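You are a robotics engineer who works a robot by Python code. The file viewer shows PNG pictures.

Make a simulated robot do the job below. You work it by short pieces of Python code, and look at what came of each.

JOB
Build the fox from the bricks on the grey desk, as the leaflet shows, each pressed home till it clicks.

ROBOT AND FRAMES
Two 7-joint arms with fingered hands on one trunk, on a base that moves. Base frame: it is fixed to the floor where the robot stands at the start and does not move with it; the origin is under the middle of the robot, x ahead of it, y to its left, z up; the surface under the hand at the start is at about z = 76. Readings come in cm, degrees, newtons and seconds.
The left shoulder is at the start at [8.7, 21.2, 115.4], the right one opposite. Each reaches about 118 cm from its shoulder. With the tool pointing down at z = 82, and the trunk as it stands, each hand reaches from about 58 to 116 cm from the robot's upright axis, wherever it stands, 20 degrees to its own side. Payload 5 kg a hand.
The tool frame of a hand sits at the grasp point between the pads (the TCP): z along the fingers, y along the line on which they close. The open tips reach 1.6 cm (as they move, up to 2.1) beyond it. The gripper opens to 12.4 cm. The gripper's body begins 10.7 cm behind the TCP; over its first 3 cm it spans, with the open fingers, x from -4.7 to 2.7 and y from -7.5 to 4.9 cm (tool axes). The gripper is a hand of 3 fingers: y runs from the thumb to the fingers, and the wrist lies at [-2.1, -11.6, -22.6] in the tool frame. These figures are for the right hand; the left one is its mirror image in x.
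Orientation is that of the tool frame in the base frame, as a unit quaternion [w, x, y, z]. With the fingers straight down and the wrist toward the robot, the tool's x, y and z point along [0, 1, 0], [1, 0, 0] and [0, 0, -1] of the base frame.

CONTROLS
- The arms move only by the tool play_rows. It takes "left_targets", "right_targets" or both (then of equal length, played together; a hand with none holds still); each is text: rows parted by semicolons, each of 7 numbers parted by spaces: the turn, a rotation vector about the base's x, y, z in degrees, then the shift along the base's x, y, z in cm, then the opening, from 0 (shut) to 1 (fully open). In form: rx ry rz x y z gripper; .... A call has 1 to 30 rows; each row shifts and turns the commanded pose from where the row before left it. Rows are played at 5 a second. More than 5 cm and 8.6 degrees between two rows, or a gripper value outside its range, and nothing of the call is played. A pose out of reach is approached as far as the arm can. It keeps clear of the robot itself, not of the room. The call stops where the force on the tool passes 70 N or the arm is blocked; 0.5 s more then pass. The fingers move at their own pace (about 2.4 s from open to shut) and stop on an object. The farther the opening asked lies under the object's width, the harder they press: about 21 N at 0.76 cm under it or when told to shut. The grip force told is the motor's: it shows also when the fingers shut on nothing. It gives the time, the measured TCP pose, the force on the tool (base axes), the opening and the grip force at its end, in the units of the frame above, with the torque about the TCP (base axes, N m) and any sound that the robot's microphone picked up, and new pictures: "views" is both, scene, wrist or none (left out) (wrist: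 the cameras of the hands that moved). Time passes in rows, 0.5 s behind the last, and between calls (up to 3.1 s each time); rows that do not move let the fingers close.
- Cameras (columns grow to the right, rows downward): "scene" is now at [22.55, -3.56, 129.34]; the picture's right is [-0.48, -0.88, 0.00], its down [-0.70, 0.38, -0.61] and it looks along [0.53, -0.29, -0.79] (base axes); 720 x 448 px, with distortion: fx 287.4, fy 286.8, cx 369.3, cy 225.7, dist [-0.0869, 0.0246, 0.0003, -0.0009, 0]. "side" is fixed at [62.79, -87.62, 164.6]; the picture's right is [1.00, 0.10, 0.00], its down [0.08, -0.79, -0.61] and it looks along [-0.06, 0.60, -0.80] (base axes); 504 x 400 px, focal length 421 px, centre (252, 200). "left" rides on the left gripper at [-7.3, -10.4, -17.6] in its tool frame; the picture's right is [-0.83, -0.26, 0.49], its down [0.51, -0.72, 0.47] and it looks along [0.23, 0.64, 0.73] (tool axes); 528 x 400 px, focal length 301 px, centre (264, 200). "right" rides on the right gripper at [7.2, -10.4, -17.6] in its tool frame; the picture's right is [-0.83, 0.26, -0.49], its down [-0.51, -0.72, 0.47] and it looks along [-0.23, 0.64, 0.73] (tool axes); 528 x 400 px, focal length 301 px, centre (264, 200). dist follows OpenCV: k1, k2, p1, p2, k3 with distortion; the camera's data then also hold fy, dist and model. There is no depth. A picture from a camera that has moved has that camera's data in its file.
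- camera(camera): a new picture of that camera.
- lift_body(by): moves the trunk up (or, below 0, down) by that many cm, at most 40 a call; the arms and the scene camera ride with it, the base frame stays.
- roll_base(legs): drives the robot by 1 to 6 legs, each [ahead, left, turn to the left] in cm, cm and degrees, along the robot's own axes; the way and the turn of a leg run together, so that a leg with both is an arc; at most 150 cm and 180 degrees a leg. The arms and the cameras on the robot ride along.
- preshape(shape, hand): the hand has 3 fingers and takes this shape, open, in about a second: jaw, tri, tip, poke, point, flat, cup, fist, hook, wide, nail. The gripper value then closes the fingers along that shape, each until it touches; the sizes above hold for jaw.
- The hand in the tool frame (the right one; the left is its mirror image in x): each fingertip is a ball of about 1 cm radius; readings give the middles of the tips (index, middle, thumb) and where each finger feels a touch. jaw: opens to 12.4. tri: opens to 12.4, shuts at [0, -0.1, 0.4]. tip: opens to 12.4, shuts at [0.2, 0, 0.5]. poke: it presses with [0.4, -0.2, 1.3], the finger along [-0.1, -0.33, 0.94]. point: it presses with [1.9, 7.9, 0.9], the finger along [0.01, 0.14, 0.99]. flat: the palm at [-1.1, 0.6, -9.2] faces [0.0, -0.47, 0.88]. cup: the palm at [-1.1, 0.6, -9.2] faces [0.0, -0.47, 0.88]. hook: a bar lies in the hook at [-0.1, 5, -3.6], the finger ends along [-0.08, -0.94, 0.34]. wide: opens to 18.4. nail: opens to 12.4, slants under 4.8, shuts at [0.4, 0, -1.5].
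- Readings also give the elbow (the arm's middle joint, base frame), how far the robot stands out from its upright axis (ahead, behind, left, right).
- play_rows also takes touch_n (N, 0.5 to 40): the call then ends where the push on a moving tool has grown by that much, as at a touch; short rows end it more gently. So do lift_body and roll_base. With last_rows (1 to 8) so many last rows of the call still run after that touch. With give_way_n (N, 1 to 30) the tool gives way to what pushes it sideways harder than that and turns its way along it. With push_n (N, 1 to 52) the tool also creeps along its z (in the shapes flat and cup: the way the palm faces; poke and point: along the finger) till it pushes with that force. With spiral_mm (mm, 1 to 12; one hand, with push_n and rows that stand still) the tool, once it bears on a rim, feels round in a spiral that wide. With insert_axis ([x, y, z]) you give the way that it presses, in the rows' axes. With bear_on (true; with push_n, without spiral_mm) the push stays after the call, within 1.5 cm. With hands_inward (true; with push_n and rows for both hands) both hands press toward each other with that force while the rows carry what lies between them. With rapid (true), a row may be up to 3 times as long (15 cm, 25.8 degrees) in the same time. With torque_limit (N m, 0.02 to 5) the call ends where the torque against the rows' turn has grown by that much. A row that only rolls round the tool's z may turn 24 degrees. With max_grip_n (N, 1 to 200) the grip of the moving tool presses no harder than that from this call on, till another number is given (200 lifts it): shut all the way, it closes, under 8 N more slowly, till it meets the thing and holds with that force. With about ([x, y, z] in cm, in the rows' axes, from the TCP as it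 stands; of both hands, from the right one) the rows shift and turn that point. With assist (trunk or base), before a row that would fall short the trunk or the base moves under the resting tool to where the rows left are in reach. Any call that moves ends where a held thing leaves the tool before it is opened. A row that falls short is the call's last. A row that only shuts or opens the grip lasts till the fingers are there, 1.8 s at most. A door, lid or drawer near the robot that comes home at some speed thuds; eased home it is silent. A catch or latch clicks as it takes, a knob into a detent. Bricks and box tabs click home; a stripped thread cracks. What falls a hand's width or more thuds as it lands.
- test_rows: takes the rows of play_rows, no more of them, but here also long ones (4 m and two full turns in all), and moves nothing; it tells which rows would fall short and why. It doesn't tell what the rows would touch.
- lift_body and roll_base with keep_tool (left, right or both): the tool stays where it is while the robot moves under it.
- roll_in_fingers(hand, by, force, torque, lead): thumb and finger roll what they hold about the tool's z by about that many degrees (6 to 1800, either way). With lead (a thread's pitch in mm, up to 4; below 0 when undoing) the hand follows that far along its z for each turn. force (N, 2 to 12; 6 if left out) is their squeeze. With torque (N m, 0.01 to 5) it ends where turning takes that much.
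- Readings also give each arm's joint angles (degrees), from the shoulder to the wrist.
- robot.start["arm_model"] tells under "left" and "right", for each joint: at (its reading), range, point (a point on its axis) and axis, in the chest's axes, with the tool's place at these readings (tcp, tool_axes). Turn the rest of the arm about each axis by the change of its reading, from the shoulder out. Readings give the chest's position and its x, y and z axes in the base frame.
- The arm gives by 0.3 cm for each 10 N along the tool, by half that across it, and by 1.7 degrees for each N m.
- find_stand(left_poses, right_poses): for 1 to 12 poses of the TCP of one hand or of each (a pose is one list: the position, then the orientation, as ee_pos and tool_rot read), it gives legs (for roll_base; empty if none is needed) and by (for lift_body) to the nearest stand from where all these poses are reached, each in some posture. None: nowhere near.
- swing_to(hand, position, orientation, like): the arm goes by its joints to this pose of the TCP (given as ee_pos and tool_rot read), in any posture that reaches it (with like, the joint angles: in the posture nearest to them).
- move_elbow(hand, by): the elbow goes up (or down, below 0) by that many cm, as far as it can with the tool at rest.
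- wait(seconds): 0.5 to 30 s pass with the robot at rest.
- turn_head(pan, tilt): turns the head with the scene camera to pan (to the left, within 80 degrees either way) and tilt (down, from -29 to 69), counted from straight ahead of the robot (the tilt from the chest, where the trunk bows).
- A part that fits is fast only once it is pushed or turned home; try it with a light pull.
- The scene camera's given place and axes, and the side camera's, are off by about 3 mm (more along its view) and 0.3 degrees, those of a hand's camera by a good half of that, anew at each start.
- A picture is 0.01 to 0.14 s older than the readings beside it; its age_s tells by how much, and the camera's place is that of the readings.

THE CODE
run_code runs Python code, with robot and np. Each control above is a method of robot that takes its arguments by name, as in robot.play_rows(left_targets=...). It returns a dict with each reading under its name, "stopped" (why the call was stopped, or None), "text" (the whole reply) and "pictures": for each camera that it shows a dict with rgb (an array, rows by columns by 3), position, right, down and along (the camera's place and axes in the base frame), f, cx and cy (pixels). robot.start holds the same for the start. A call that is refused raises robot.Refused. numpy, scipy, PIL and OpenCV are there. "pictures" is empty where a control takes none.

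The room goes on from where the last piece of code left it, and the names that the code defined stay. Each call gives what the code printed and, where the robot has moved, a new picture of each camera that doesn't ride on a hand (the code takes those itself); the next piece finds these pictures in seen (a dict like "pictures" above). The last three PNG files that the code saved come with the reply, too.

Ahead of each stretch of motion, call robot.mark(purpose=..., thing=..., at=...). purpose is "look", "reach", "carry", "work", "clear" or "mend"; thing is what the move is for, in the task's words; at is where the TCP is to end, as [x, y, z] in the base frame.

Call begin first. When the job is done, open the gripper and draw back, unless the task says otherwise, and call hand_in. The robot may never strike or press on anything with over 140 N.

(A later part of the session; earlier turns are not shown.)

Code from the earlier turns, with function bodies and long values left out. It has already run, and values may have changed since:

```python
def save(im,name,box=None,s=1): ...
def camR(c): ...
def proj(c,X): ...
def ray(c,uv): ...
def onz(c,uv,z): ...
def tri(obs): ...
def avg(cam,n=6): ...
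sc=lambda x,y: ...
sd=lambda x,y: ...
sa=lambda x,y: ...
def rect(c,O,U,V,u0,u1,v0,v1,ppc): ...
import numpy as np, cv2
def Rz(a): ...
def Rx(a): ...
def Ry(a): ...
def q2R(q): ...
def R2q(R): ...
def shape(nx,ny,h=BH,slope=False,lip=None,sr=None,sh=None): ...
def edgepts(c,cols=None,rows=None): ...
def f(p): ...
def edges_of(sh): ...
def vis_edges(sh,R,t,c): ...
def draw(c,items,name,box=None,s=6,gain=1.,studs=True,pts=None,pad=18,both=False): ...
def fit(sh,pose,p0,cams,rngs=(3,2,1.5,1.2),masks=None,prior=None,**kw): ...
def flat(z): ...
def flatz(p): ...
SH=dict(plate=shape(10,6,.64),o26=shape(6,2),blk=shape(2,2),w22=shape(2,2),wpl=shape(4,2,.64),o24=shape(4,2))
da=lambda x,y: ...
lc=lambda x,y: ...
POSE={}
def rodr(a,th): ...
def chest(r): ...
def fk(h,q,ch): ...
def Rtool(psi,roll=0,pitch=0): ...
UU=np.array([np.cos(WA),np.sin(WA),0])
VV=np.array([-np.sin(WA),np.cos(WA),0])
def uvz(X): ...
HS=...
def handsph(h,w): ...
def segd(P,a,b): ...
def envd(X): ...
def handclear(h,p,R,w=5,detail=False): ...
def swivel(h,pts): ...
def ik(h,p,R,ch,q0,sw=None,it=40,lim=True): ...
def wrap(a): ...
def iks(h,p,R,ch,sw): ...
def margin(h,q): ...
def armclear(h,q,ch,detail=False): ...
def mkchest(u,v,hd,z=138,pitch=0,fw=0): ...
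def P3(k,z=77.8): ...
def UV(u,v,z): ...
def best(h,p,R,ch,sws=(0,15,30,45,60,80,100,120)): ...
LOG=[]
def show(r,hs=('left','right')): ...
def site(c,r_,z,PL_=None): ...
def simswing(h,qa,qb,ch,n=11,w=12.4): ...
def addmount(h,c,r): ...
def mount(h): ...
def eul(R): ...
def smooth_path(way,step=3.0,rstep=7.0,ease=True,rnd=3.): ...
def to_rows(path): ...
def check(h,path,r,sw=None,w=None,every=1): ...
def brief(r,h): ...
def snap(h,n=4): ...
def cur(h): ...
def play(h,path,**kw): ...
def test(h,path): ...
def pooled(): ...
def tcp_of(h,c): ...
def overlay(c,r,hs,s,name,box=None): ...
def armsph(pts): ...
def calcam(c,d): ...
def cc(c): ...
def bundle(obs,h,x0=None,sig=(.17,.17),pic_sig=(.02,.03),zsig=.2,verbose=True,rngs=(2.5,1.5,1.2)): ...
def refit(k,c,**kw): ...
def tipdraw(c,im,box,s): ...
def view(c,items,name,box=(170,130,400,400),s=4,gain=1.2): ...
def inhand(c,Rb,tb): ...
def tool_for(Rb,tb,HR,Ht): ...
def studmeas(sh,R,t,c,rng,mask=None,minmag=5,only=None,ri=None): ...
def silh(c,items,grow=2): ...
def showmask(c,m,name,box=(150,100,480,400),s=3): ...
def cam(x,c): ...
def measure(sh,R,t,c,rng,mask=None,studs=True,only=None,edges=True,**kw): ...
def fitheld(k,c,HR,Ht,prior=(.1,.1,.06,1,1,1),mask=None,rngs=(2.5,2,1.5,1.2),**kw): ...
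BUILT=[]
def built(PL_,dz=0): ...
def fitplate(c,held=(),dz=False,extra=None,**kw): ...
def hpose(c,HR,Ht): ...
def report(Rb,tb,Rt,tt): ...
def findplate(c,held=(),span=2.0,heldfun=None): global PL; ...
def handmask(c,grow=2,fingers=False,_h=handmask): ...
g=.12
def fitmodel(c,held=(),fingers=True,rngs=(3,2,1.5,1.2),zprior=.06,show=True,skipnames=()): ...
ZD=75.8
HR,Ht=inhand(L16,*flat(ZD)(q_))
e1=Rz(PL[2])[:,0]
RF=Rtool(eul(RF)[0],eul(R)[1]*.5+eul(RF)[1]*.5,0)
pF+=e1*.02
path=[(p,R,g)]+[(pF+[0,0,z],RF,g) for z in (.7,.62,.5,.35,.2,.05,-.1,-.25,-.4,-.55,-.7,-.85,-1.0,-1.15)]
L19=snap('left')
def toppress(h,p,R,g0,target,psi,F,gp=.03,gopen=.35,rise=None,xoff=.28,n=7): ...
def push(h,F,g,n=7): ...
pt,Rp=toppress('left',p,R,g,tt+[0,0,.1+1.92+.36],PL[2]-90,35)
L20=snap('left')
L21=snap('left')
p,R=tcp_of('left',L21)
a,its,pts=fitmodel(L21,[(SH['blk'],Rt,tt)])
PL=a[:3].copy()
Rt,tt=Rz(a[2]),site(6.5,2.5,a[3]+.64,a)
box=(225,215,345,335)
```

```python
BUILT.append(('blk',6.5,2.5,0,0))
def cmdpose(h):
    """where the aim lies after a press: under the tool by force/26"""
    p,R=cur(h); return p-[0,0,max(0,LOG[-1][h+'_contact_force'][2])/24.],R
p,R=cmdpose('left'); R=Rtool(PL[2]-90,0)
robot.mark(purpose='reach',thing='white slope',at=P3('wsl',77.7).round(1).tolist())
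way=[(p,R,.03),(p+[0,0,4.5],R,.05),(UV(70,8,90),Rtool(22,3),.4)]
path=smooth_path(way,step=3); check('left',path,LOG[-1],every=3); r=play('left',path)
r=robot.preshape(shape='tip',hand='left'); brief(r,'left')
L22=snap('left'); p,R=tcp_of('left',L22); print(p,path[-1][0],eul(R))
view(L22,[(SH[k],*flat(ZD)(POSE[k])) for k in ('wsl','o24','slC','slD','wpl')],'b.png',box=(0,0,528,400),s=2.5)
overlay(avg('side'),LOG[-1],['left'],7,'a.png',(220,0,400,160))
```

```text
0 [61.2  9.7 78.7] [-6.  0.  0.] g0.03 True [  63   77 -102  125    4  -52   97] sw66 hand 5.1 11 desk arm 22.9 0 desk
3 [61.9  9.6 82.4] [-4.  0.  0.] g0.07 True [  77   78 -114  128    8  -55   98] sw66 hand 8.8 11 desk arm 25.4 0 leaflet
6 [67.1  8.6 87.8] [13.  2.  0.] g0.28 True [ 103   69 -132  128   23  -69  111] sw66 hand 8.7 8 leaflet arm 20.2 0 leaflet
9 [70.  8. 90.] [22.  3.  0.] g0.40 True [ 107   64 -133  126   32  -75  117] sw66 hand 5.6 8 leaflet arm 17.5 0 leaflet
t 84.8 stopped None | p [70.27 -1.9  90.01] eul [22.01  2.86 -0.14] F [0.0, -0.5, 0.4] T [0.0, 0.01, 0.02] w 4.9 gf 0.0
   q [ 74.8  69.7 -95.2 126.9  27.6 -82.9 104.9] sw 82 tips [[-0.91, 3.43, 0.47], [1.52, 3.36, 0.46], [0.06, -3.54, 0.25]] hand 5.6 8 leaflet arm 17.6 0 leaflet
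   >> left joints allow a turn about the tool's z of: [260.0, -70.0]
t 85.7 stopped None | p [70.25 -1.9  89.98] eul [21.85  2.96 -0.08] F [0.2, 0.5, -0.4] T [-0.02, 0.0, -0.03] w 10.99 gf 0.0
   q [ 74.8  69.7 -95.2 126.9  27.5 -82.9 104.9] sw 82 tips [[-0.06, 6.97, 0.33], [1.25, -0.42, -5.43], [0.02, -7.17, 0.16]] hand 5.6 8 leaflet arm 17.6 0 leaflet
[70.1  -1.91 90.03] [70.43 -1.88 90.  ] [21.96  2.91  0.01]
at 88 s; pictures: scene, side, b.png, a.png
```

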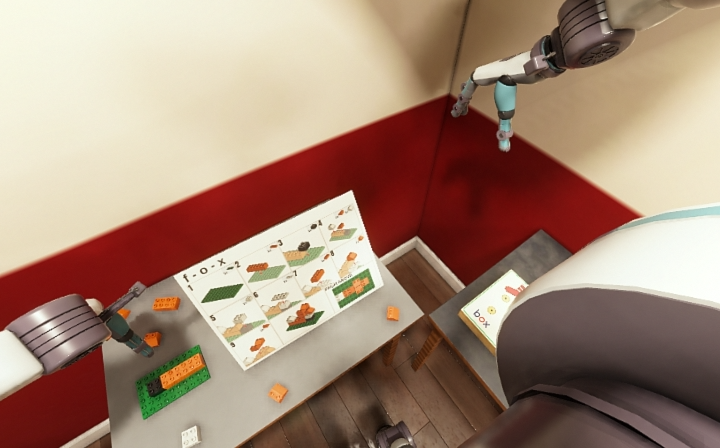

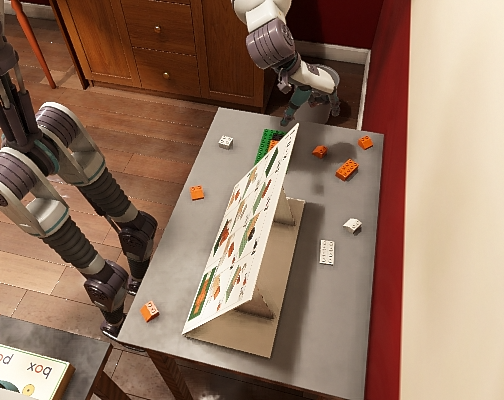

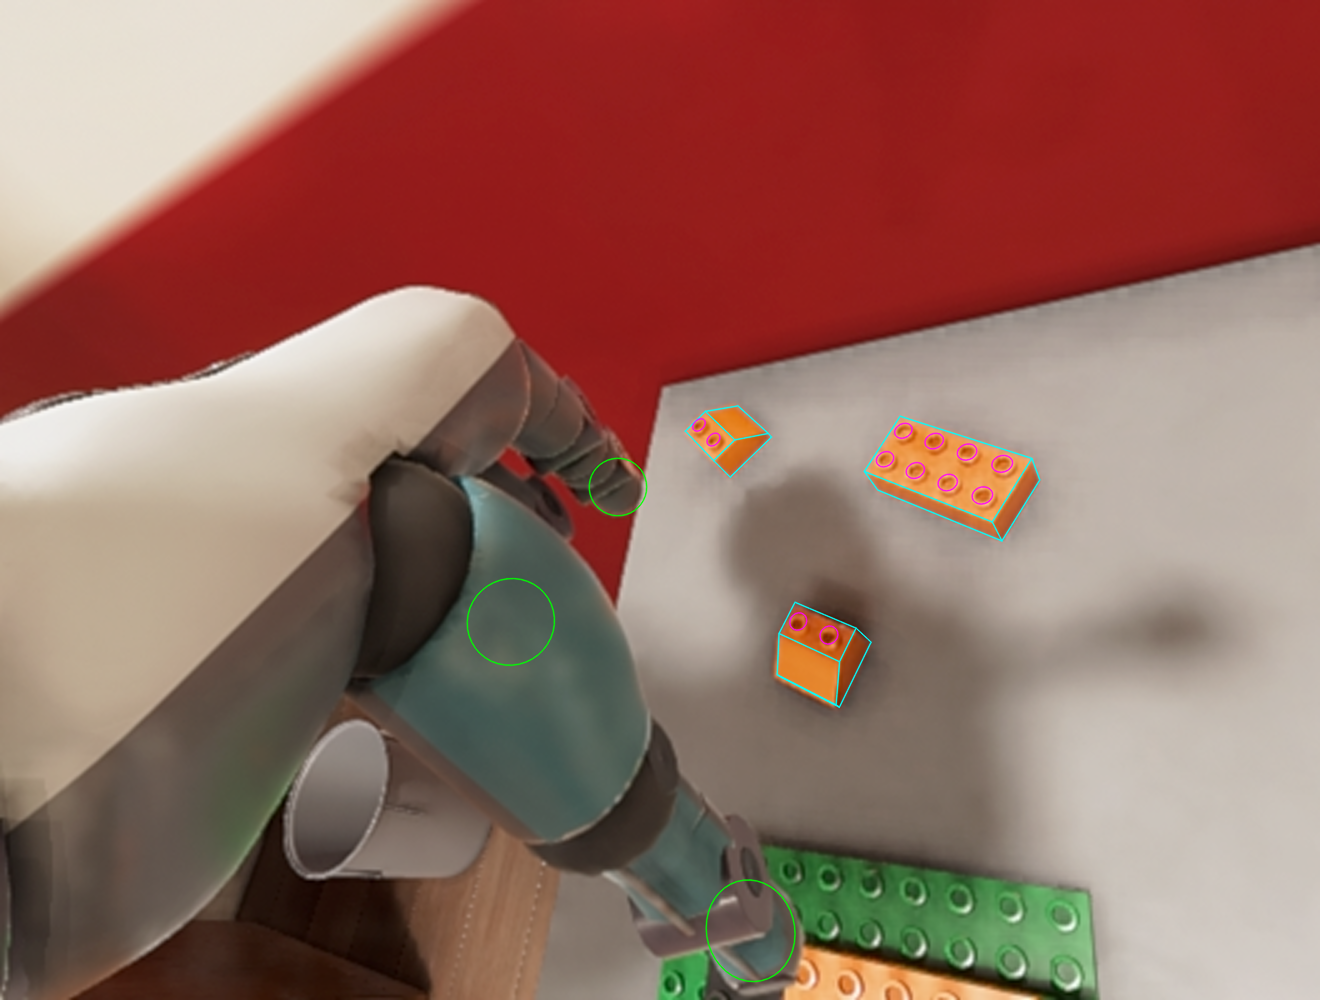

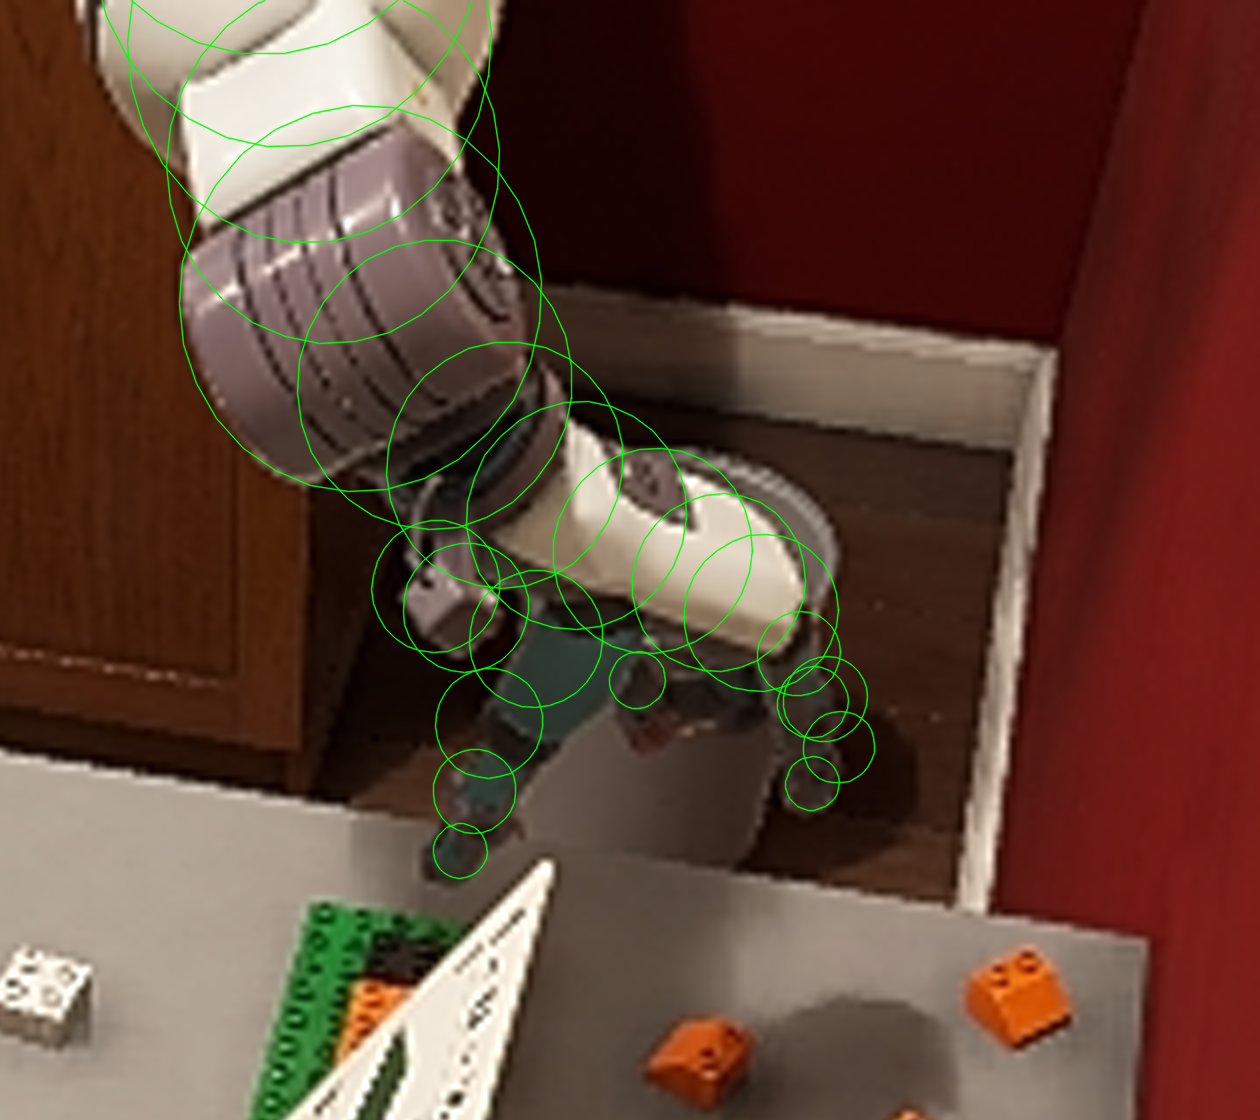

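```python
k=cc(L22)
print('desk far edge',[uvz(onz(k,(x/2.5,y/2.5),75.85)).round(2).tolist() for x,y in ((664,387),(1000,316),(1310,246))])
for n in ('o24','slC','slD'): POSE[n]=refit(n,L22,masks=[handmask(L22)])
_hs=handsph
def handsph(h,w,shape=None):
    S=list(HS); s=w/2+1; shape=shape or SHAPE[h]
    S[6]=((1.2,4.0,-8.2),1.7); S[5]=((-.7,1.5,-9.9),2.8)
    S+=[((.9,4.2+.3*s,-4.3),1.4),((.6 if shape=='jaw' else .4,2+.8*s,-2.0),1.25)]
    S+=[((-1.8,4.2+.3*s,-4.3),1.4),((-1.6,2+.8*s,-2.0),1.25)] if shape=='jaw' else [((-1.8,2.8,-4.3),1.4),((-1.6,.8,-4),1.25)]
    S+=[((0,-3.0-.35*s,-6),1.9),((0,-1.6-.75*s,-2.8),1.5),((-2.0,4.0,-8.2),1.7)]
    C=np.array([a for a,b in S]); r=np.array([b for a,b in S])
    if h=='left': C=C*[-1,1,1]
    return C,r
SHAPE=dict(left='tip',right='jaw')
ch=chest(LOG[-1])
def slopegrip(k,side,ro,off=.3,z=1.75):
    P_=POSE[k]; R=Rtool(P_[2]+side*90,ro); c=np.array([P_[0],P_[1],ZD+z-.45])-off*Rz(P_[2])[:,0]
    return c-R@np.array([0,-.08,.45]),R
for ro in (-4,0,4,8):
    pg,Rg=slopegrip('wsl',-1,ro); print(ro,uvz(pg),handclear('left',pg,Rg,4.6,True))
    for sw in (45,50,60,70,80):
        print('   ',sw,[(q.round().astype(int).tolist(),armclear('left',q,ch,True)) for q in iks('left',pg,Rg,ch,sw) if q[5]<0])
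for ro in (-15,-25,-35):
    pg,Rg=slopegrip('slD',1,ro); print(ro,uvz(pg),handclear('left',pg,Rg,4.6,True),[(q.round().astype(int).tolist()) for sw in (60,80) for q in iks('left',pg,Rg,ch,sw) if q[5]<0])
```

```text
desk far edge [[91.41, 21.62, 75.85], [91.32, 1.55, 75.85], [91.5, -10.23, 75.85]]
o24 [81.76 -7.93 52.86] was [81.79 -7.91 52.8 ] 197 0.11 [0.01 0.01 0.16]
slC [ 74.19  -1.27 149.81] was [ 74.33  -1.31 149.37] 101 0.22 [0.01 0.01 0.5 ]
slD [ 87.63   3.42 -52.49] was [ 87.65   3.39 -53.15] 49 0.12 [0.02 0.02 0.72]
-4 [ 85.66 -14.57  77.55] (np.float64(1.2), 10, 'wall')
    45 [([102, 14, -143, 86, 65, -66, 155], (np.float64(2.2), 0, 'leaflet'))]
    50 [([100, 16, -138, 86, 62, -69, 153], (np.float64(2.1), 0, 'leaflet'))]
    60 [([95, 21, -129, 86, 56, -76, 149], (np.float64(1.5), 1, 'leaflet'))]
    70 [([89, 25, -119, 86, 50, -81, 145], (np.float64(0.7), 1, 'leaflet'))]
    80 [([82, 27, -109, 86, 43, -86, 140], (np.float64(-0.6), 2, 'leaflet'))]
0 [ 85.68 -14.58  77.55] (np.float64(1.0), 10, 'wall')
    45 [([102, 13, -142, 84, 69, -67, 149], (np.float64(3.4), 0, 'leaflet'))]
    50 [([99, 15, -138, 84, 66, -71, 148], (np.float64(3.2), 1, 'leaflet'))]
    60 [([95, 20, -129, 84, 60, -77, 144], (np.float64(2.5), 1, 'leaflet'))]
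    70 [([89, 23, -119, 84, 53, -83, 141], (np.float64(1.8), 2, 'leaflet'))]
    80 [([82, 26, -109, 84, 47, -88, 136], (np.float64(0.3), 2, 'leaflet'))]
4 [ 85.71 -14.6   77.55] (np.float64(0.5), 6, 'wall')
    45 [([101, 12, -142, 81, 73, -69, 144], (np.float64(4.3), 1, 'leaflet'))]
    50 [([99, 14, -138, 81, 70, -72, 143], (np.float64(4.1), 1, 'leaflet'))]
    60 [([94, 18, -128, 81, 63, -78, 140], (np.float64(3.5), 1, 'leaflet'))]
    70 [([89, 22, -119, 81, 57, -84, 136], (np.float64(2.5), 2, 'leaflet'))]
    80 [([83, 24, -108, 81, 49, -90, 132], (np.float64(1.1), 3, 'leaflet'))]
8 [ 85.74 -14.62  77.55] (np.float64(0.0), 6, 'wall')
    45 [([101, 11, -142, 78, 77, -71, 138], (np.float64(5.2), 1, 'leaflet'))]
    50 [([99, 13, -137, 78, 74, -74, 138], (np.float64(5.0), 1, 'leaflet'))]
    60 [([94, 17, -128, 78, 67, -80, 135], (np.float64(4.4), 2, 'leaflet'))]
    70 [([89, 20, -118, 78, 59, -86, 132], (np.float64(3.3), 2, 'leaflet'))]
    80 [([83, 23, -108, 78, 52, -91, 129], (np.float64(1.6), 3, 'leaflet'))]
-15 [86.04 16.01 77.53] (np.float64(0.6), 10, 'wall') [[90, 59, -124, 95, 24, -50, 136], [62, 62, -86, 95, 22, -56, 119]]
-25 [85.99 16.06 77.51] (np.float64(1.2), 10, 'wall') [[86, 62, -122, 96, 12, -44, 148], [54, 65, -79, 96, 14, -48, 128]]
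-35 [85.94 16.11 77.47] (np.float64(1.7), 11, 'wall') [[79, 65, -117, 95, -3, -40, 163], [45, 66, -72, 95, 2, -40, 139]]
at 88 s; pictures: none, as the robot has not moved
```

```python
pg,Rg=slopegrip('wsl',-1,0); q0=np.array(LOG[-1]['left_joint angles'])
r=LOG[-1]
pA=UV(80.5,-9,90)
for sw in (48,):
    qA=[q for q in iks('left',pA,Rg,ch,sw) if q[5]<0 and q[6]>0][0]; print(qA.round())
    simswing('left',q0,qA,ch,w=12.4)
way=[(p,R,1),(UV(78,7,90),Rtool(42,1),.6),(UV(83.5,0,88.5),Rg,.42),(UV(84,-13,86),Rg,.38)]
path=smooth_path(way,step=3); check('left',path,LOG[-1],sw=85)
```

```text
[ 115.   24. -141.  105.   68.  -74.  151.]
0.0 [69.8   7.93 90.07] dev 0.0 el [ 40.47  40.34 127.42] hand (np.float64(5.7), 8, 'leaflet') arm (np.float64(17.6), 0, 'leaflet')
0.1 [70.26  4.05 88.58] dev 2.2 el [ 43.87  38.26 127.16] hand (np.float64(3.4), 8, 'leaflet') arm (np.float64(14.5), 0, 'leaflet')
0.2 [70.68  0.54 87.44] dev 4.1 el [ 47.19  35.93 127.42] hand (np.float64(2.4), 8, 'leaflet') arm (np.float64(11.6), 0, 'leaflet')
0.3 [71.11 -2.52 86.62] dev 5.6 el [ 50.37  33.4  128.19] hand (np.float64(1.9), 8, 'leaflet') arm (np.float64(9.0), 0, 'leaflet')
0.4 [71.63 -5.06 86.08] dev 6.7 el [ 53.33  30.67 129.44] hand (np.float64(-0.7), 2, 'leaflet') arm (np.float64(7.0), 0, 'leaflet')
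0.5 [72.31 -7.04 85.82] dev 7.2 el [ 56.02  27.77 131.14] hand (np.float64(-2.7), 2, 'leaflet') arm (np.float64(5.6), 0, 'leaflet')
0.6 [73.25 -8.45 85.85] dev 7.2 el [ 58.37  24.73 133.24] hand (np.float64(-2.4), 2, 'leaflet') arm (np.float64(5.1), 0, 'leaflet')
0.7 [74.5  -9.3  86.21] dev 6.5 el [ 60.35  21.58 135.69] hand (np.float64(-1.2), 2, 'leaflet') arm (np.float64(5.3), 0, 'leaflet')
0.8 [76.11 -9.64 86.96] dev 5.1 el [ 61.9   18.33 138.43] hand (np.float64(0.2), 2, 'leaflet') arm (np.float64(6.0), 0, 'leaflet')
0.9 [78.11 -9.52 88.2 ] dev 2.9 el [ 63.    15.   141.41] hand (np.float64(1.9), 2, 'leaflet') arm (np.float64(7.2), 0, 'leaflet')
1.0 [80.5 -9.  90. ] dev 0.0 el [ 63.62  11.63 144.55] hand (np.float64(4.1), 2, 'leaflet') arm (np.float64(8.9), 0, 'leaflet')
0 [69.7  7.9 90. ] [22.  3.  0.] g1.00 True [ 68  70 -87 127  27 -84 103] sw85 hand 5.7 8 leaflet arm 17.5 0 leaflet
1 [70.   7.9 90. ] [23.  3. -0.] g0.99 True [ 68  69 -88 127  27 -84 103] sw85 hand 5.5 8 leaflet arm 17.3 0 leaflet
2 [70.8  7.8 90. ] [25.  3. -0.] g0.95 True [ 70  68 -89 125  28 -85 105] sw85 hand 4.9 8 leaflet arm 16.6 0 leaflet
3 [72.1  7.7 90. ] [28.  2. -0.] g0.88 True [ 72  67 -90 123  30 -86 107] sw85 hand 4.5 8 leaflet arm 15.5 0 leaflet
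4 [73.7  7.5 90. ] [32.  2. -0.] g0.80 True [ 75  65 -92 121  32 -88 110] sw85 hand 4.7 8 leaflet arm 14.2 0 leaflet
5 [75.3  7.3 90. ] [36.  2. -0.] g0.73 True [ 77  63 -93 118  34 -89 113] sw85 hand 5.8 8 leaflet arm 13.1 0 leaflet
6 [77.   6.8 89.9] [39.  1. -0.] g0.65 True [ 78  60 -94 115  36 -91 116] sw85 hand 7.2 0 leaflet arm 12.0 0 leaflet
7 [78.7  5.6 89.7] [43.  1. -0.] g0.58 True [ 80  57 -95 112  38 -92 119] sw85 hand 6.3 0 leaflet arm 10.5 0 leaflet
8 [80.5  3.8 89.3] [46.  1. -0.] g0.52 True [ 81  54 -97 109  40 -93 122] sw85 hand 5.4 0 leaflet arm 8.9 0 leaflet
9 [82.   1.6 88.8] [48.  0. -0.] g0.47 True [ 82  50 -98 106  41 -94 125] sw85 hand 4.3 10 wall arm 7.5 0 leaflet
10 [83.1 -0.9 88.3] [49.  0. -0.] g0.43 True [ 83  47 -99 103  43 -94 127] sw85 hand 3.5 10 wall arm 6.4 0 leaflet
11 [83.6 -3.6 87.8] [50.  0. -0.] g0.41 True [  84   43 -100  101   44  -95  129] sw85 hand 3.0 10 wall arm 5.7 0 leaflet
12 [83.7 -6.2 87.3] [50.  0.  0.] g0.40 True [  84   40 -100  100   44  -96  131] sw85 hand 2.9 10 wall arm 5.3 0 leaflet
13 [83.8 -9.  86.8] [50.  0.  0.] g0.39 True [  84   37 -101   98   45  -96  132] sw85 hand 2.8 10 wall arm 5.0 1 leaflet
14 [ 83.9 -11.2  86.3] [50.  0.  0.] g0.39 True [  84   34 -102   96   46  -96  133] sw85 hand 2.7 10 wall arm 4.8 1 leaflet
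15 [ 84.  -12.5  86.1] [50.  0.  0.] g0.38 True [  85   33 -102   95   46  -96  134] sw85 hand 2.6 10 wall arm 4.7 1 leaflet
16 [ 84. -13.  86.] [50.  0.  0.] g0.38 True [  85   32 -102   95   47  -96  134] sw85 hand 2.6 10 wall arm 4.6 1 leaflet
at 88 s; pictures: none, as the robot has not moved
```

```python
way=[(p,R,1),(UV(78,7,90),Rtool(42,1),.6),(UV(83.8,0,88.5),Rg,.42),(UV(84.5,-14,85.5),Rg,.39)]
path=smooth_path(way,step=3); r=play('left',path)
L23=snap('left'); p,R=tcp_of('left',L23); print(p,path[-1][0],eul(R),r['left_elbow'])
q_=refit('wsl',L23,masks=[handmask(L23,fingers=1)])
view(L23,[(SH['wsl'],*flat(ZD)(q_))],'b.png',box=(200,170,380,400),s=4)
overlay(avg('side'),LOG[-1],['left'],6,'a.png',(260,80,420,260))
q0=np.array(r['left_joint angles']); ch=chest(r)
for sw in (45,50,55,60): qq,ok=ik('left',p,R,ch,q0,sw); print(sw,ok,qq.round(),fk('left',qq,ch)[2][3])
```

```text
t 93.4 stopped None | p [ 81.97 -25.59  85.57] eul [49.87  0.    0.  ] F [0.1, 0.2, 0.3] T [-0.02, -0.03, 0.02] w 4.86 gf 0.2
   q [  75.6   31.6  -89.6   93.2   38.4 -102.   127.7] sw 96 tips [[0.04, 3.42, 0.48], [1.27, -0.41, -5.6], [-0.01, -3.61, 0.45]] hand 1.9 10 wall arm 2.5 2 leaflet
   >> left joints allow a turn about the tool's z of: [110.0, -50.0]
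[ 81.87 -25.68  85.6 ] [ 81.71 -25.7   85.5 ] [50.01 -0.01 -0.23] [60.76, 7.67, 118.27]
wsl [ 82.34 -26.32 140.4 ] was [ 82.51 -26.31 139.93] 122 0.18 [0.01 0.01 0.32]
45 True [ 110.   16. -142.   93.   72.  -71.  149.] [ 65.59  -4.53 141.09]
50 True [ 108.   18. -138.   93.   69.  -74.  148.] [ 65.74  -2.54 139.28]
55 True [ 105.   21. -133.   93.   66.  -78.  147.] [ 65.74  -0.67 137.32]
60 True [ 103.   23. -128.   93.   63.  -81.  145.] [ 65.61   1.05 135.25]
at 93 s; pictures: scene, side, b.png, a.png
```

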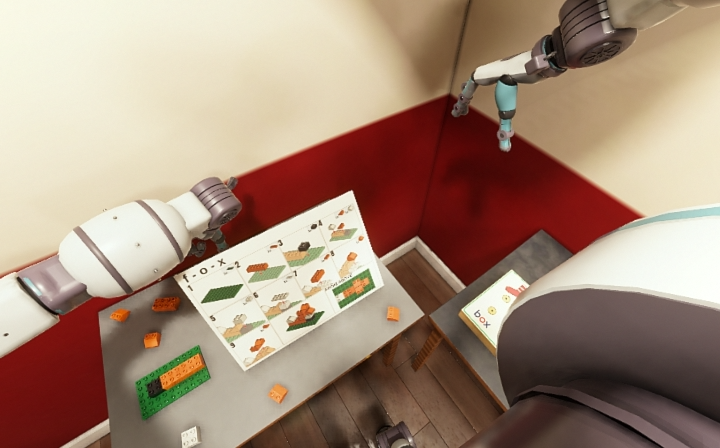

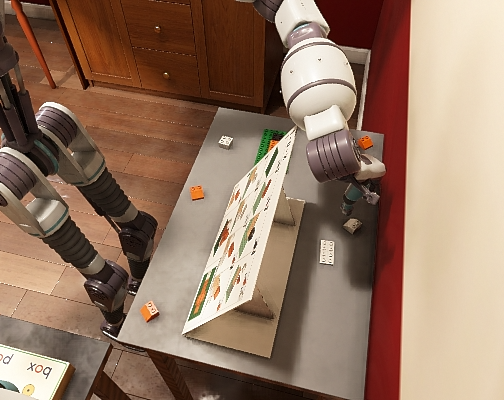

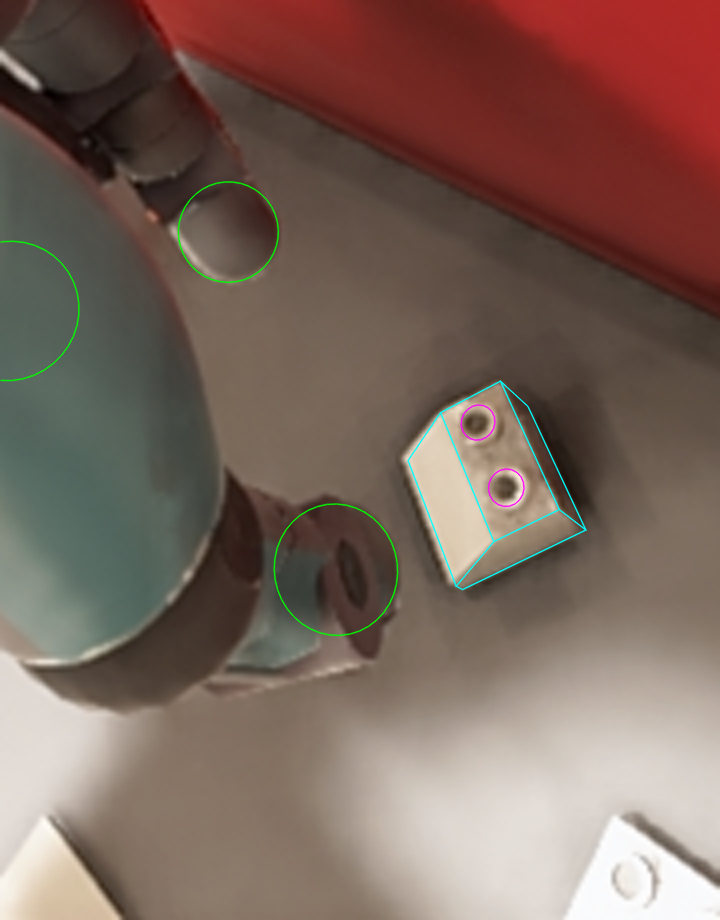

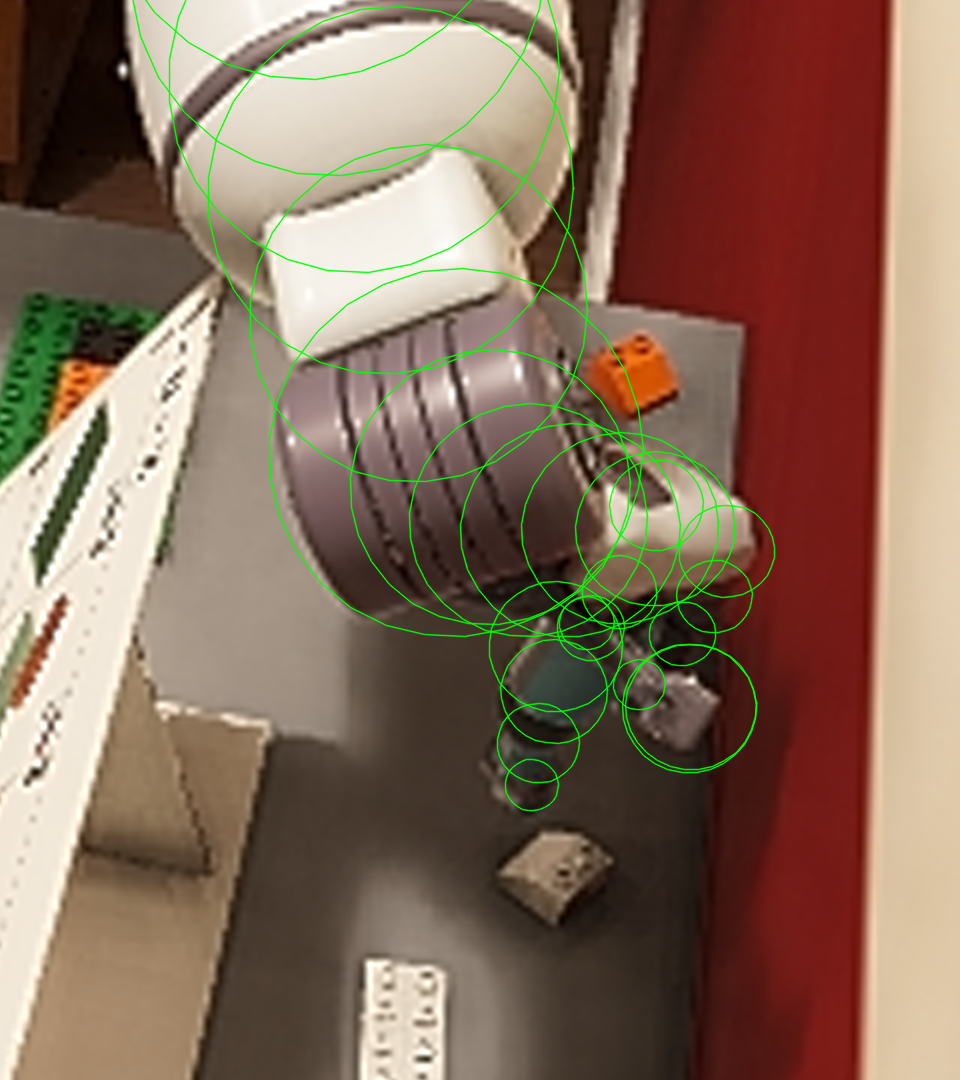

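```python
POSE['wsl']=q_
r=robot.move_elbow(hand='left',by=21.5); brief(r,'left')
L24=snap('left'); p,R=tcp_of('left',L24); print(p,eul(R))
POSE['wsl']=refit('wsl',L24,masks=[handmask(L24,fingers=1)])
pg,Rg=slopegrip('wsl',-1,0,off=.25,z=1.8); print(uvz(pg))
path=smooth_path([(p,R,.39),(pg+[0,0,3.2],Rg,.37)],step=2.2,rnd=2); check('left',path,LOG[-1])
if swivel('left',fk('left',np.array(r['left_joint angles']),chest(r))[2])<60:
    r=play('left',path)
    L25=snap('left'); p,R=tcp_of('left',L25); print(p,path[-1][0],eul(R))
    q_=refit('wsl',L25,masks=[handmask(L25,fingers=1)])
    view(L25,[(SH['wsl'],*flat(ZD)(q_))],'b.png',box=(200,170,360,360),s=5)
    overlay(avg('side'),LOG[-1],['left'],6,'a.png',(260,80,420,260))
```

```text
t 95.6 stopped None | p [ 81.9  -25.65  85.57] eul [49.87 -0.11 -0.04] F [-0.3, 0.6, 0.6] T [0.02, 0.02, 0.03] w 4.86 gf 0.0
   q [ 108.8   17.7 -139.    93.3   69.8  -72.8  148.5] sw 48 tips [[0.04, 3.42, 0.48], [1.27, -0.41, -5.6], [-0.01, -3.61, 0.45]] hand 1.9 10 wall arm 6.7 0 leaflet
[ 81.96 -25.59  85.59] [50.   -0.05 -0.13]
wsl [ 82.44 -26.23 140.15] was [ 82.34 -26.32 140.4 ] 120 0.22 [0.01 0.01 0.35]
[ 85.55 -14.49  77.6 ]
0 [ 84.7 -13.9  85.6] [50. -0. -0.] g0.39 True [ 109   18 -139   93   70  -73  149] sw48 hand 1.9 10 wall arm 6.7 0 leaflet
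1 [ 84.8 -13.9  85.2] [50. -0. -0.] g0.39 True [ 108   17 -139   93   70  -73  149] sw48 hand 1.8 10 wall arm 6.5 0 leaflet
2 [ 85.  -14.1  84. ] [50. -0. -0.] g0.38 True [ 107   17 -139   92   69  -72  149] sw48 hand 1.6 10 wall arm 5.8 0 leaflet
3 [ 85.3 -14.3  82.4] [50. -0. -0.] g0.38 True [ 106   16 -139   90   69  -72  149] sw48 hand 1.4 10 wall arm 5.0 0 leaflet
4 [ 85.5 -14.4  81.2] [50. -0. -0.] g0.37 True [ 104   16 -139   88   69  -71  148] sw48 hand 1.2 10 wall arm 4.5 0 leaflet
5 [ 85.6 -14.5  80.8] [50.  0.  0.] g0.37 True [ 104   16 -139   88   69  -71  148] sw48 hand 1.1 10 wall arm 4.4 0 leaflet
t 97.1 stopped None | p [ 82.52 -26.43  80.69] eul [49.87  0.    0.  ] F [-0.7, 0.3, 0.2] T [-0.01, -0.03, 0.01] w 4.69 gf 0.1
   q [  98.1   20.6 -129.3   87.5   61.7  -78.1  144.8] sw 59 tips [[-0.06, 3.33, 0.51], [1.22, -0.52, -5.64], [-0.02, -3.43, 0.34]] hand 1.2 10 wall arm 4.0 0 leaflet
   >> left joints allow a turn about the tool's z of: [360.0, -50.0]
[ 82.54 -26.43  80.69] [ 82.68 -26.33  80.8 ] [49.9   0.05 -0.1 ]
wsl [ 82.31 -26.39 140.25] was [ 82.44 -26.23 140.15] 103 0.14 [0.01 0.01 0.35]
at 97 s; pictures: scene, side, b.png, a.png
```

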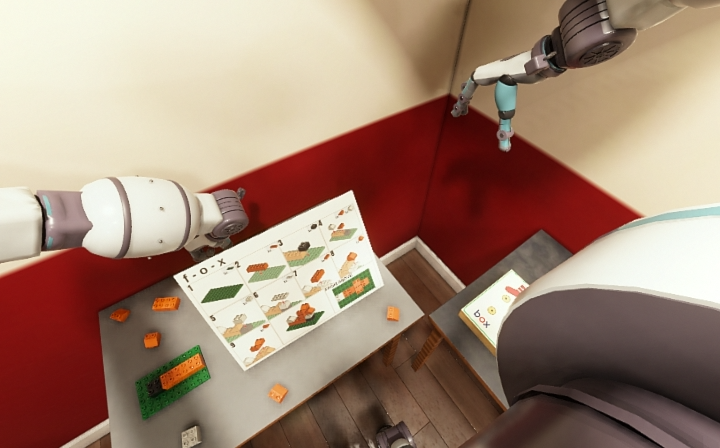

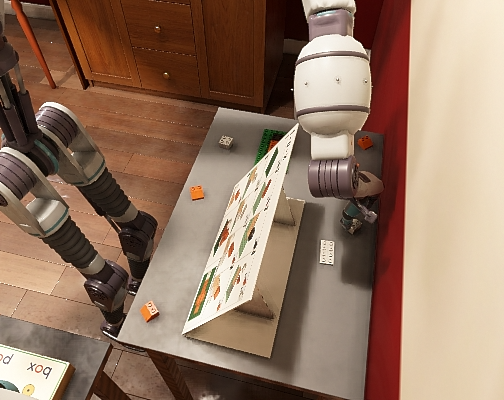

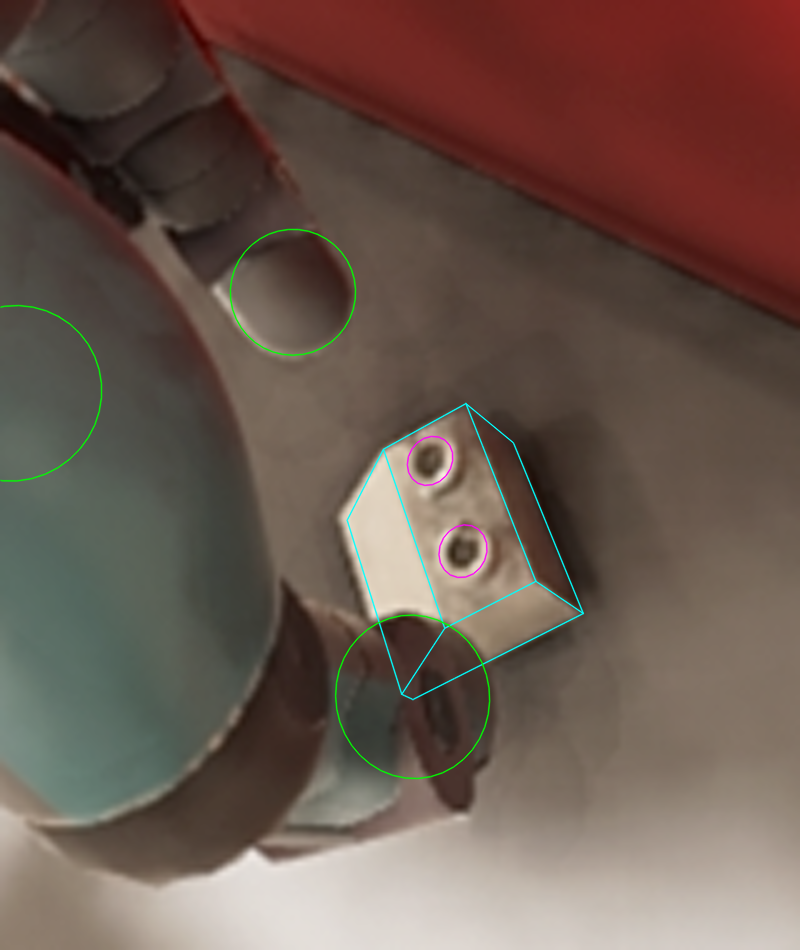

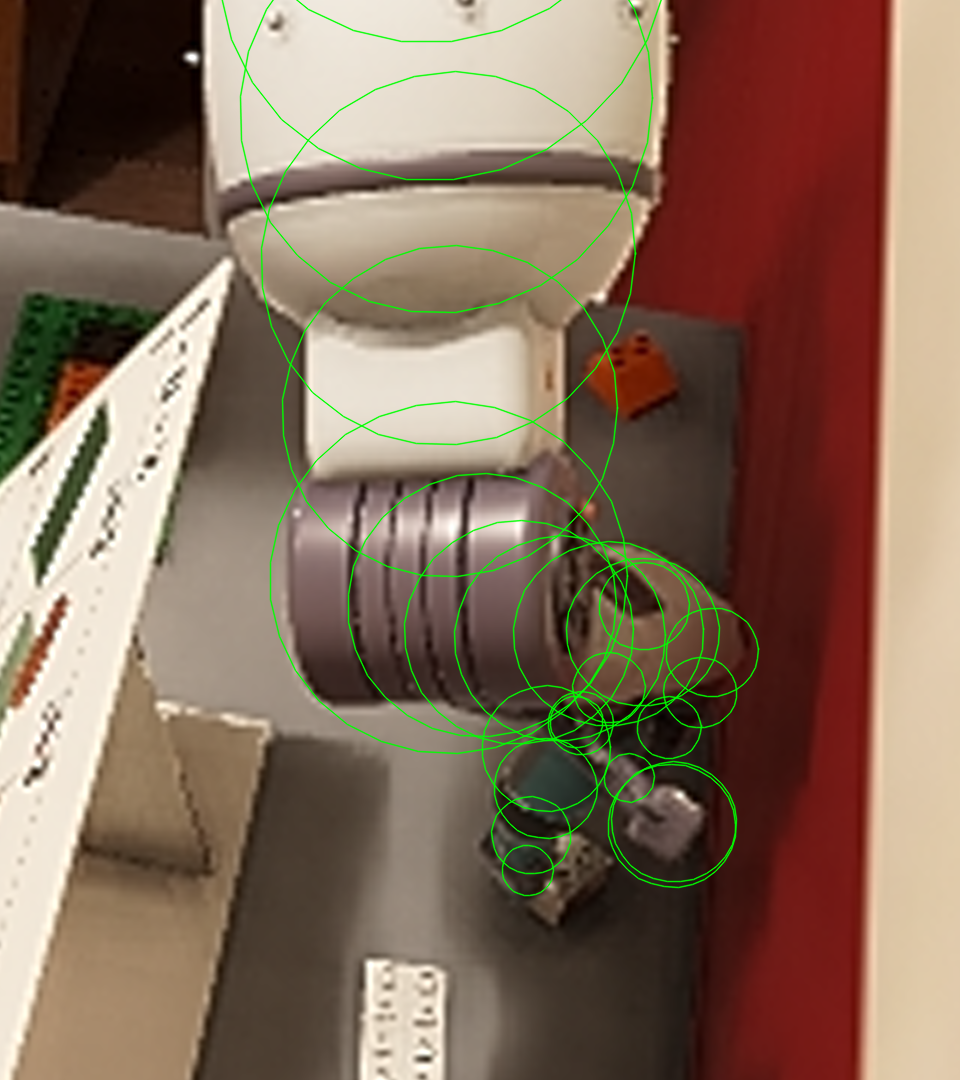

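```python
def armsph(pts):
    sh,el,wr=pts[1],pts[3],pts[5]; d=pts[4]-wr; d/=np.linalg.norm(d); C=[];r=[]
    for s,rr in ((3,4.7),(6,4.7),(9,5.2),(12,6.4),(14.5,7.4),(18,7.6),(21,7.4),(25,6.5),(30,5.6),(36,5.8)): C.append(wr+d*s); r.append(rr)
    C.append(el); r.append(7.5)
    for s in np.linspace(.2,.9,5): C.append(el+(sh-el)*s); r.append(7)
    return np.array(C),np.array(r)
overlay(avg('side'),LOG[-1],['left'],5,'a.png',(260,20,420,260))
POSE['wsl']=q_; pg,Rg=slopegrip('wsl',-1,0,off=.25,z=1.8); q0=np.array(LOG[-1]['left_joint angles']); ch=chest(LOG[-1])
for dz,dv in ((0,0),(3,0),(5,3),(7,8),(8,14)):
    print(dz,dv,[(sw,float(round(armclear('left',ik('left',pg+[0,0,dz]+VV*dv-UU*min(dz,3)*.1,Rg,ch,q0,sw)[0],ch),1))) for sw in (60,65,70,75,80,85,90,100)])
```

```text
0 0 [(60, 2.0), (65, 1.4), (70, 0.7), (75, 0.0), (80, -0.7), (85, -1.5), (90, -2.4), (100, -4.3)]
3 0 [(60, 4.1), (65, 3.4), (70, 2.7), (75, 1.9), (80, 1.1), (85, 0.2), (90, -0.6), (100, -2.4)]
5 3 [(60, 4.8), (65, 4.7), (70, 4.1), (75, 3.3), (80, 2.5), (85, 1.6), (90, 0.7), (100, -1.1)]
7 8 [(60, 5.7), (65, 5.6), (70, 5.5), (75, 5.3), (80, 4.8), (85, 4.2), (90, 3.5), (100, 2.1)]
8 14 [(60, 6.4), (65, 6.3), (70, 6.1), (75, 6.0), (80, 5.8), (85, 5.6), (90, 5.5), (100, 5.1)]
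at 97 s; pictures: a.png
```

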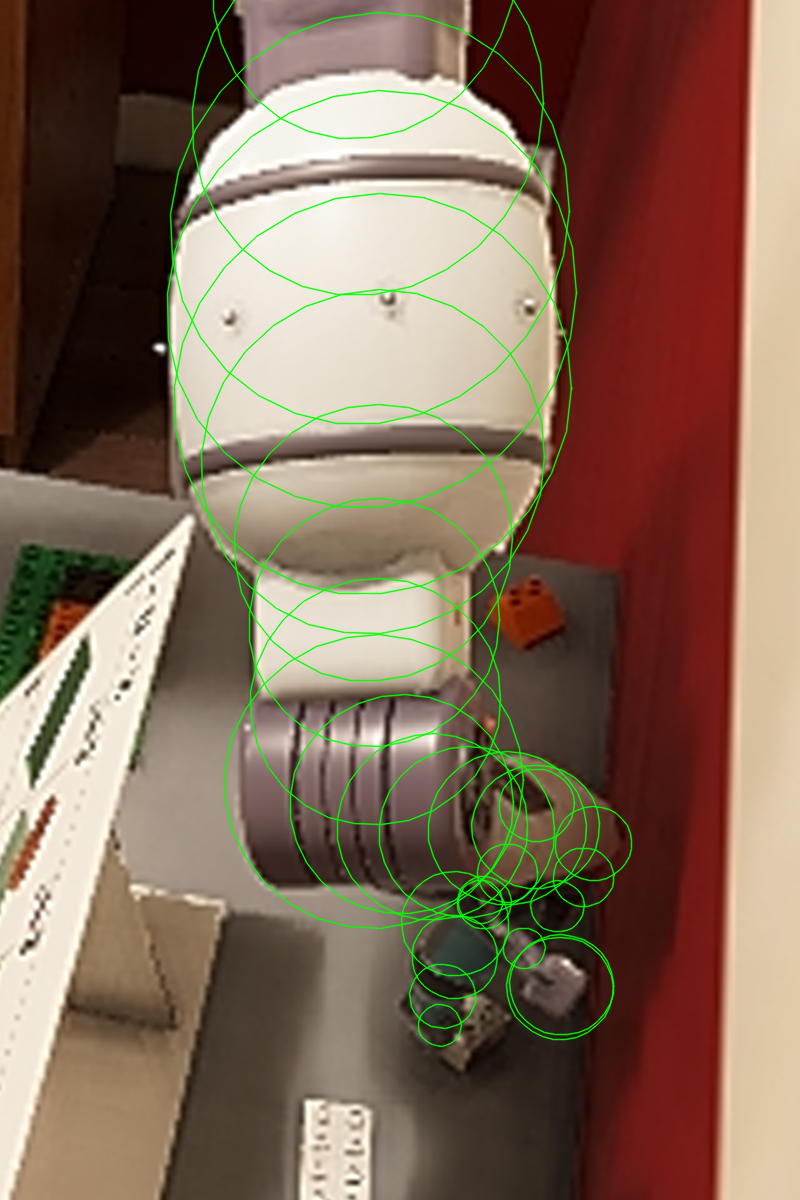

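```python
r=robot.move_elbow(hand='left',by=6); brief(r,'left')
pg,Rg=slopegrip('wsl',-1,1.5,off=.25,z=1.8); g=.12
pp,RR=cur('left'); print(pp-p)
path=[(p,R,.37),(pg+[0,0,1.4],Rg,.37),(pg+[0,0,.2],Rg,.37),(pg,Rg,.36),(pg,Rg,g)]
r=play('left',path)
L26=snap('left'); p,R=tcp_of('left',L26); print(p,pg,eul(R))
q_=refit('wsl',L26,masks=[handmask(L26)]); HR,Ht=inhand(L26,*flat(ZD)(q_)); print(Ht)
fitheld('wsl',L26,HR,Ht,prior=(.2,.2,.2,2,2,2))
view(L26,[(SH['wsl'],*flat(ZD)(q_))],'b.png',box=(210,190,330,330),s=8,gain=1.2)
```

```text
t 98.3 stopped None | p [ 82.66 -26.26  80.69] eul [49.87 -0.11 -0.04] F [0.1, 0.3, 0.2] T [-0.01, 0.02, 0.03] w 4.68 gf 0.0
   q [ 106.5   12.3 -144.6   87.7   72.1  -66.7  150.1] sw 42 tips [[-0.06, 3.33, 0.51], [1.22, -0.52, -5.64], [-0.02, -3.43, 0.34]] hand 1.1 10 wall arm 4.6 0 leaflet
[0.06 0.24 0.03]
t 100.6 stopped None | p [ 82.53 -26.34  77.67] eul [50.38  1.52  0.18] F [-0.3, 0.9, 1.8] T [0.07, -0.06, 0.02] w 2.65 gf 21.2
   q [ 100.    14.9 -138.1   83.5   68.3  -71.2  146.4] sw 50 tips [[-0.36, 2.18, 0.52], [1.27, -0.34, -6.41], [-0.03, -2.44, 0.25]] hand 1.1 6 wall arm 3.5 4 leaflet
   >> left_touch: [[-0.32, 1.73, 0.58], -, [-0.01, -1.67, 0.31]]
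   >> left joints allow a turn about the tool's z of: [360.0, -60.0]
[ 82.54 -26.33  77.65] [ 82.57 -26.49  77.6 ] [50.49  1.53  0.16]
wsl [ 82.42 -26.1  136.57] was [ 82.31 -26.39 140.25] 88 0.16 [0.01 0.01 0.39]
[0.19 0.1  1.86]
held wsl moved by [-0.034, 0.051, 0.078, 0.162, 0.392, 0.067] 90 0.11 sd [0.03 0.04 0.07 0.59 0.38 0.39]
at 101 s; pictures: scene, side, b.png
```

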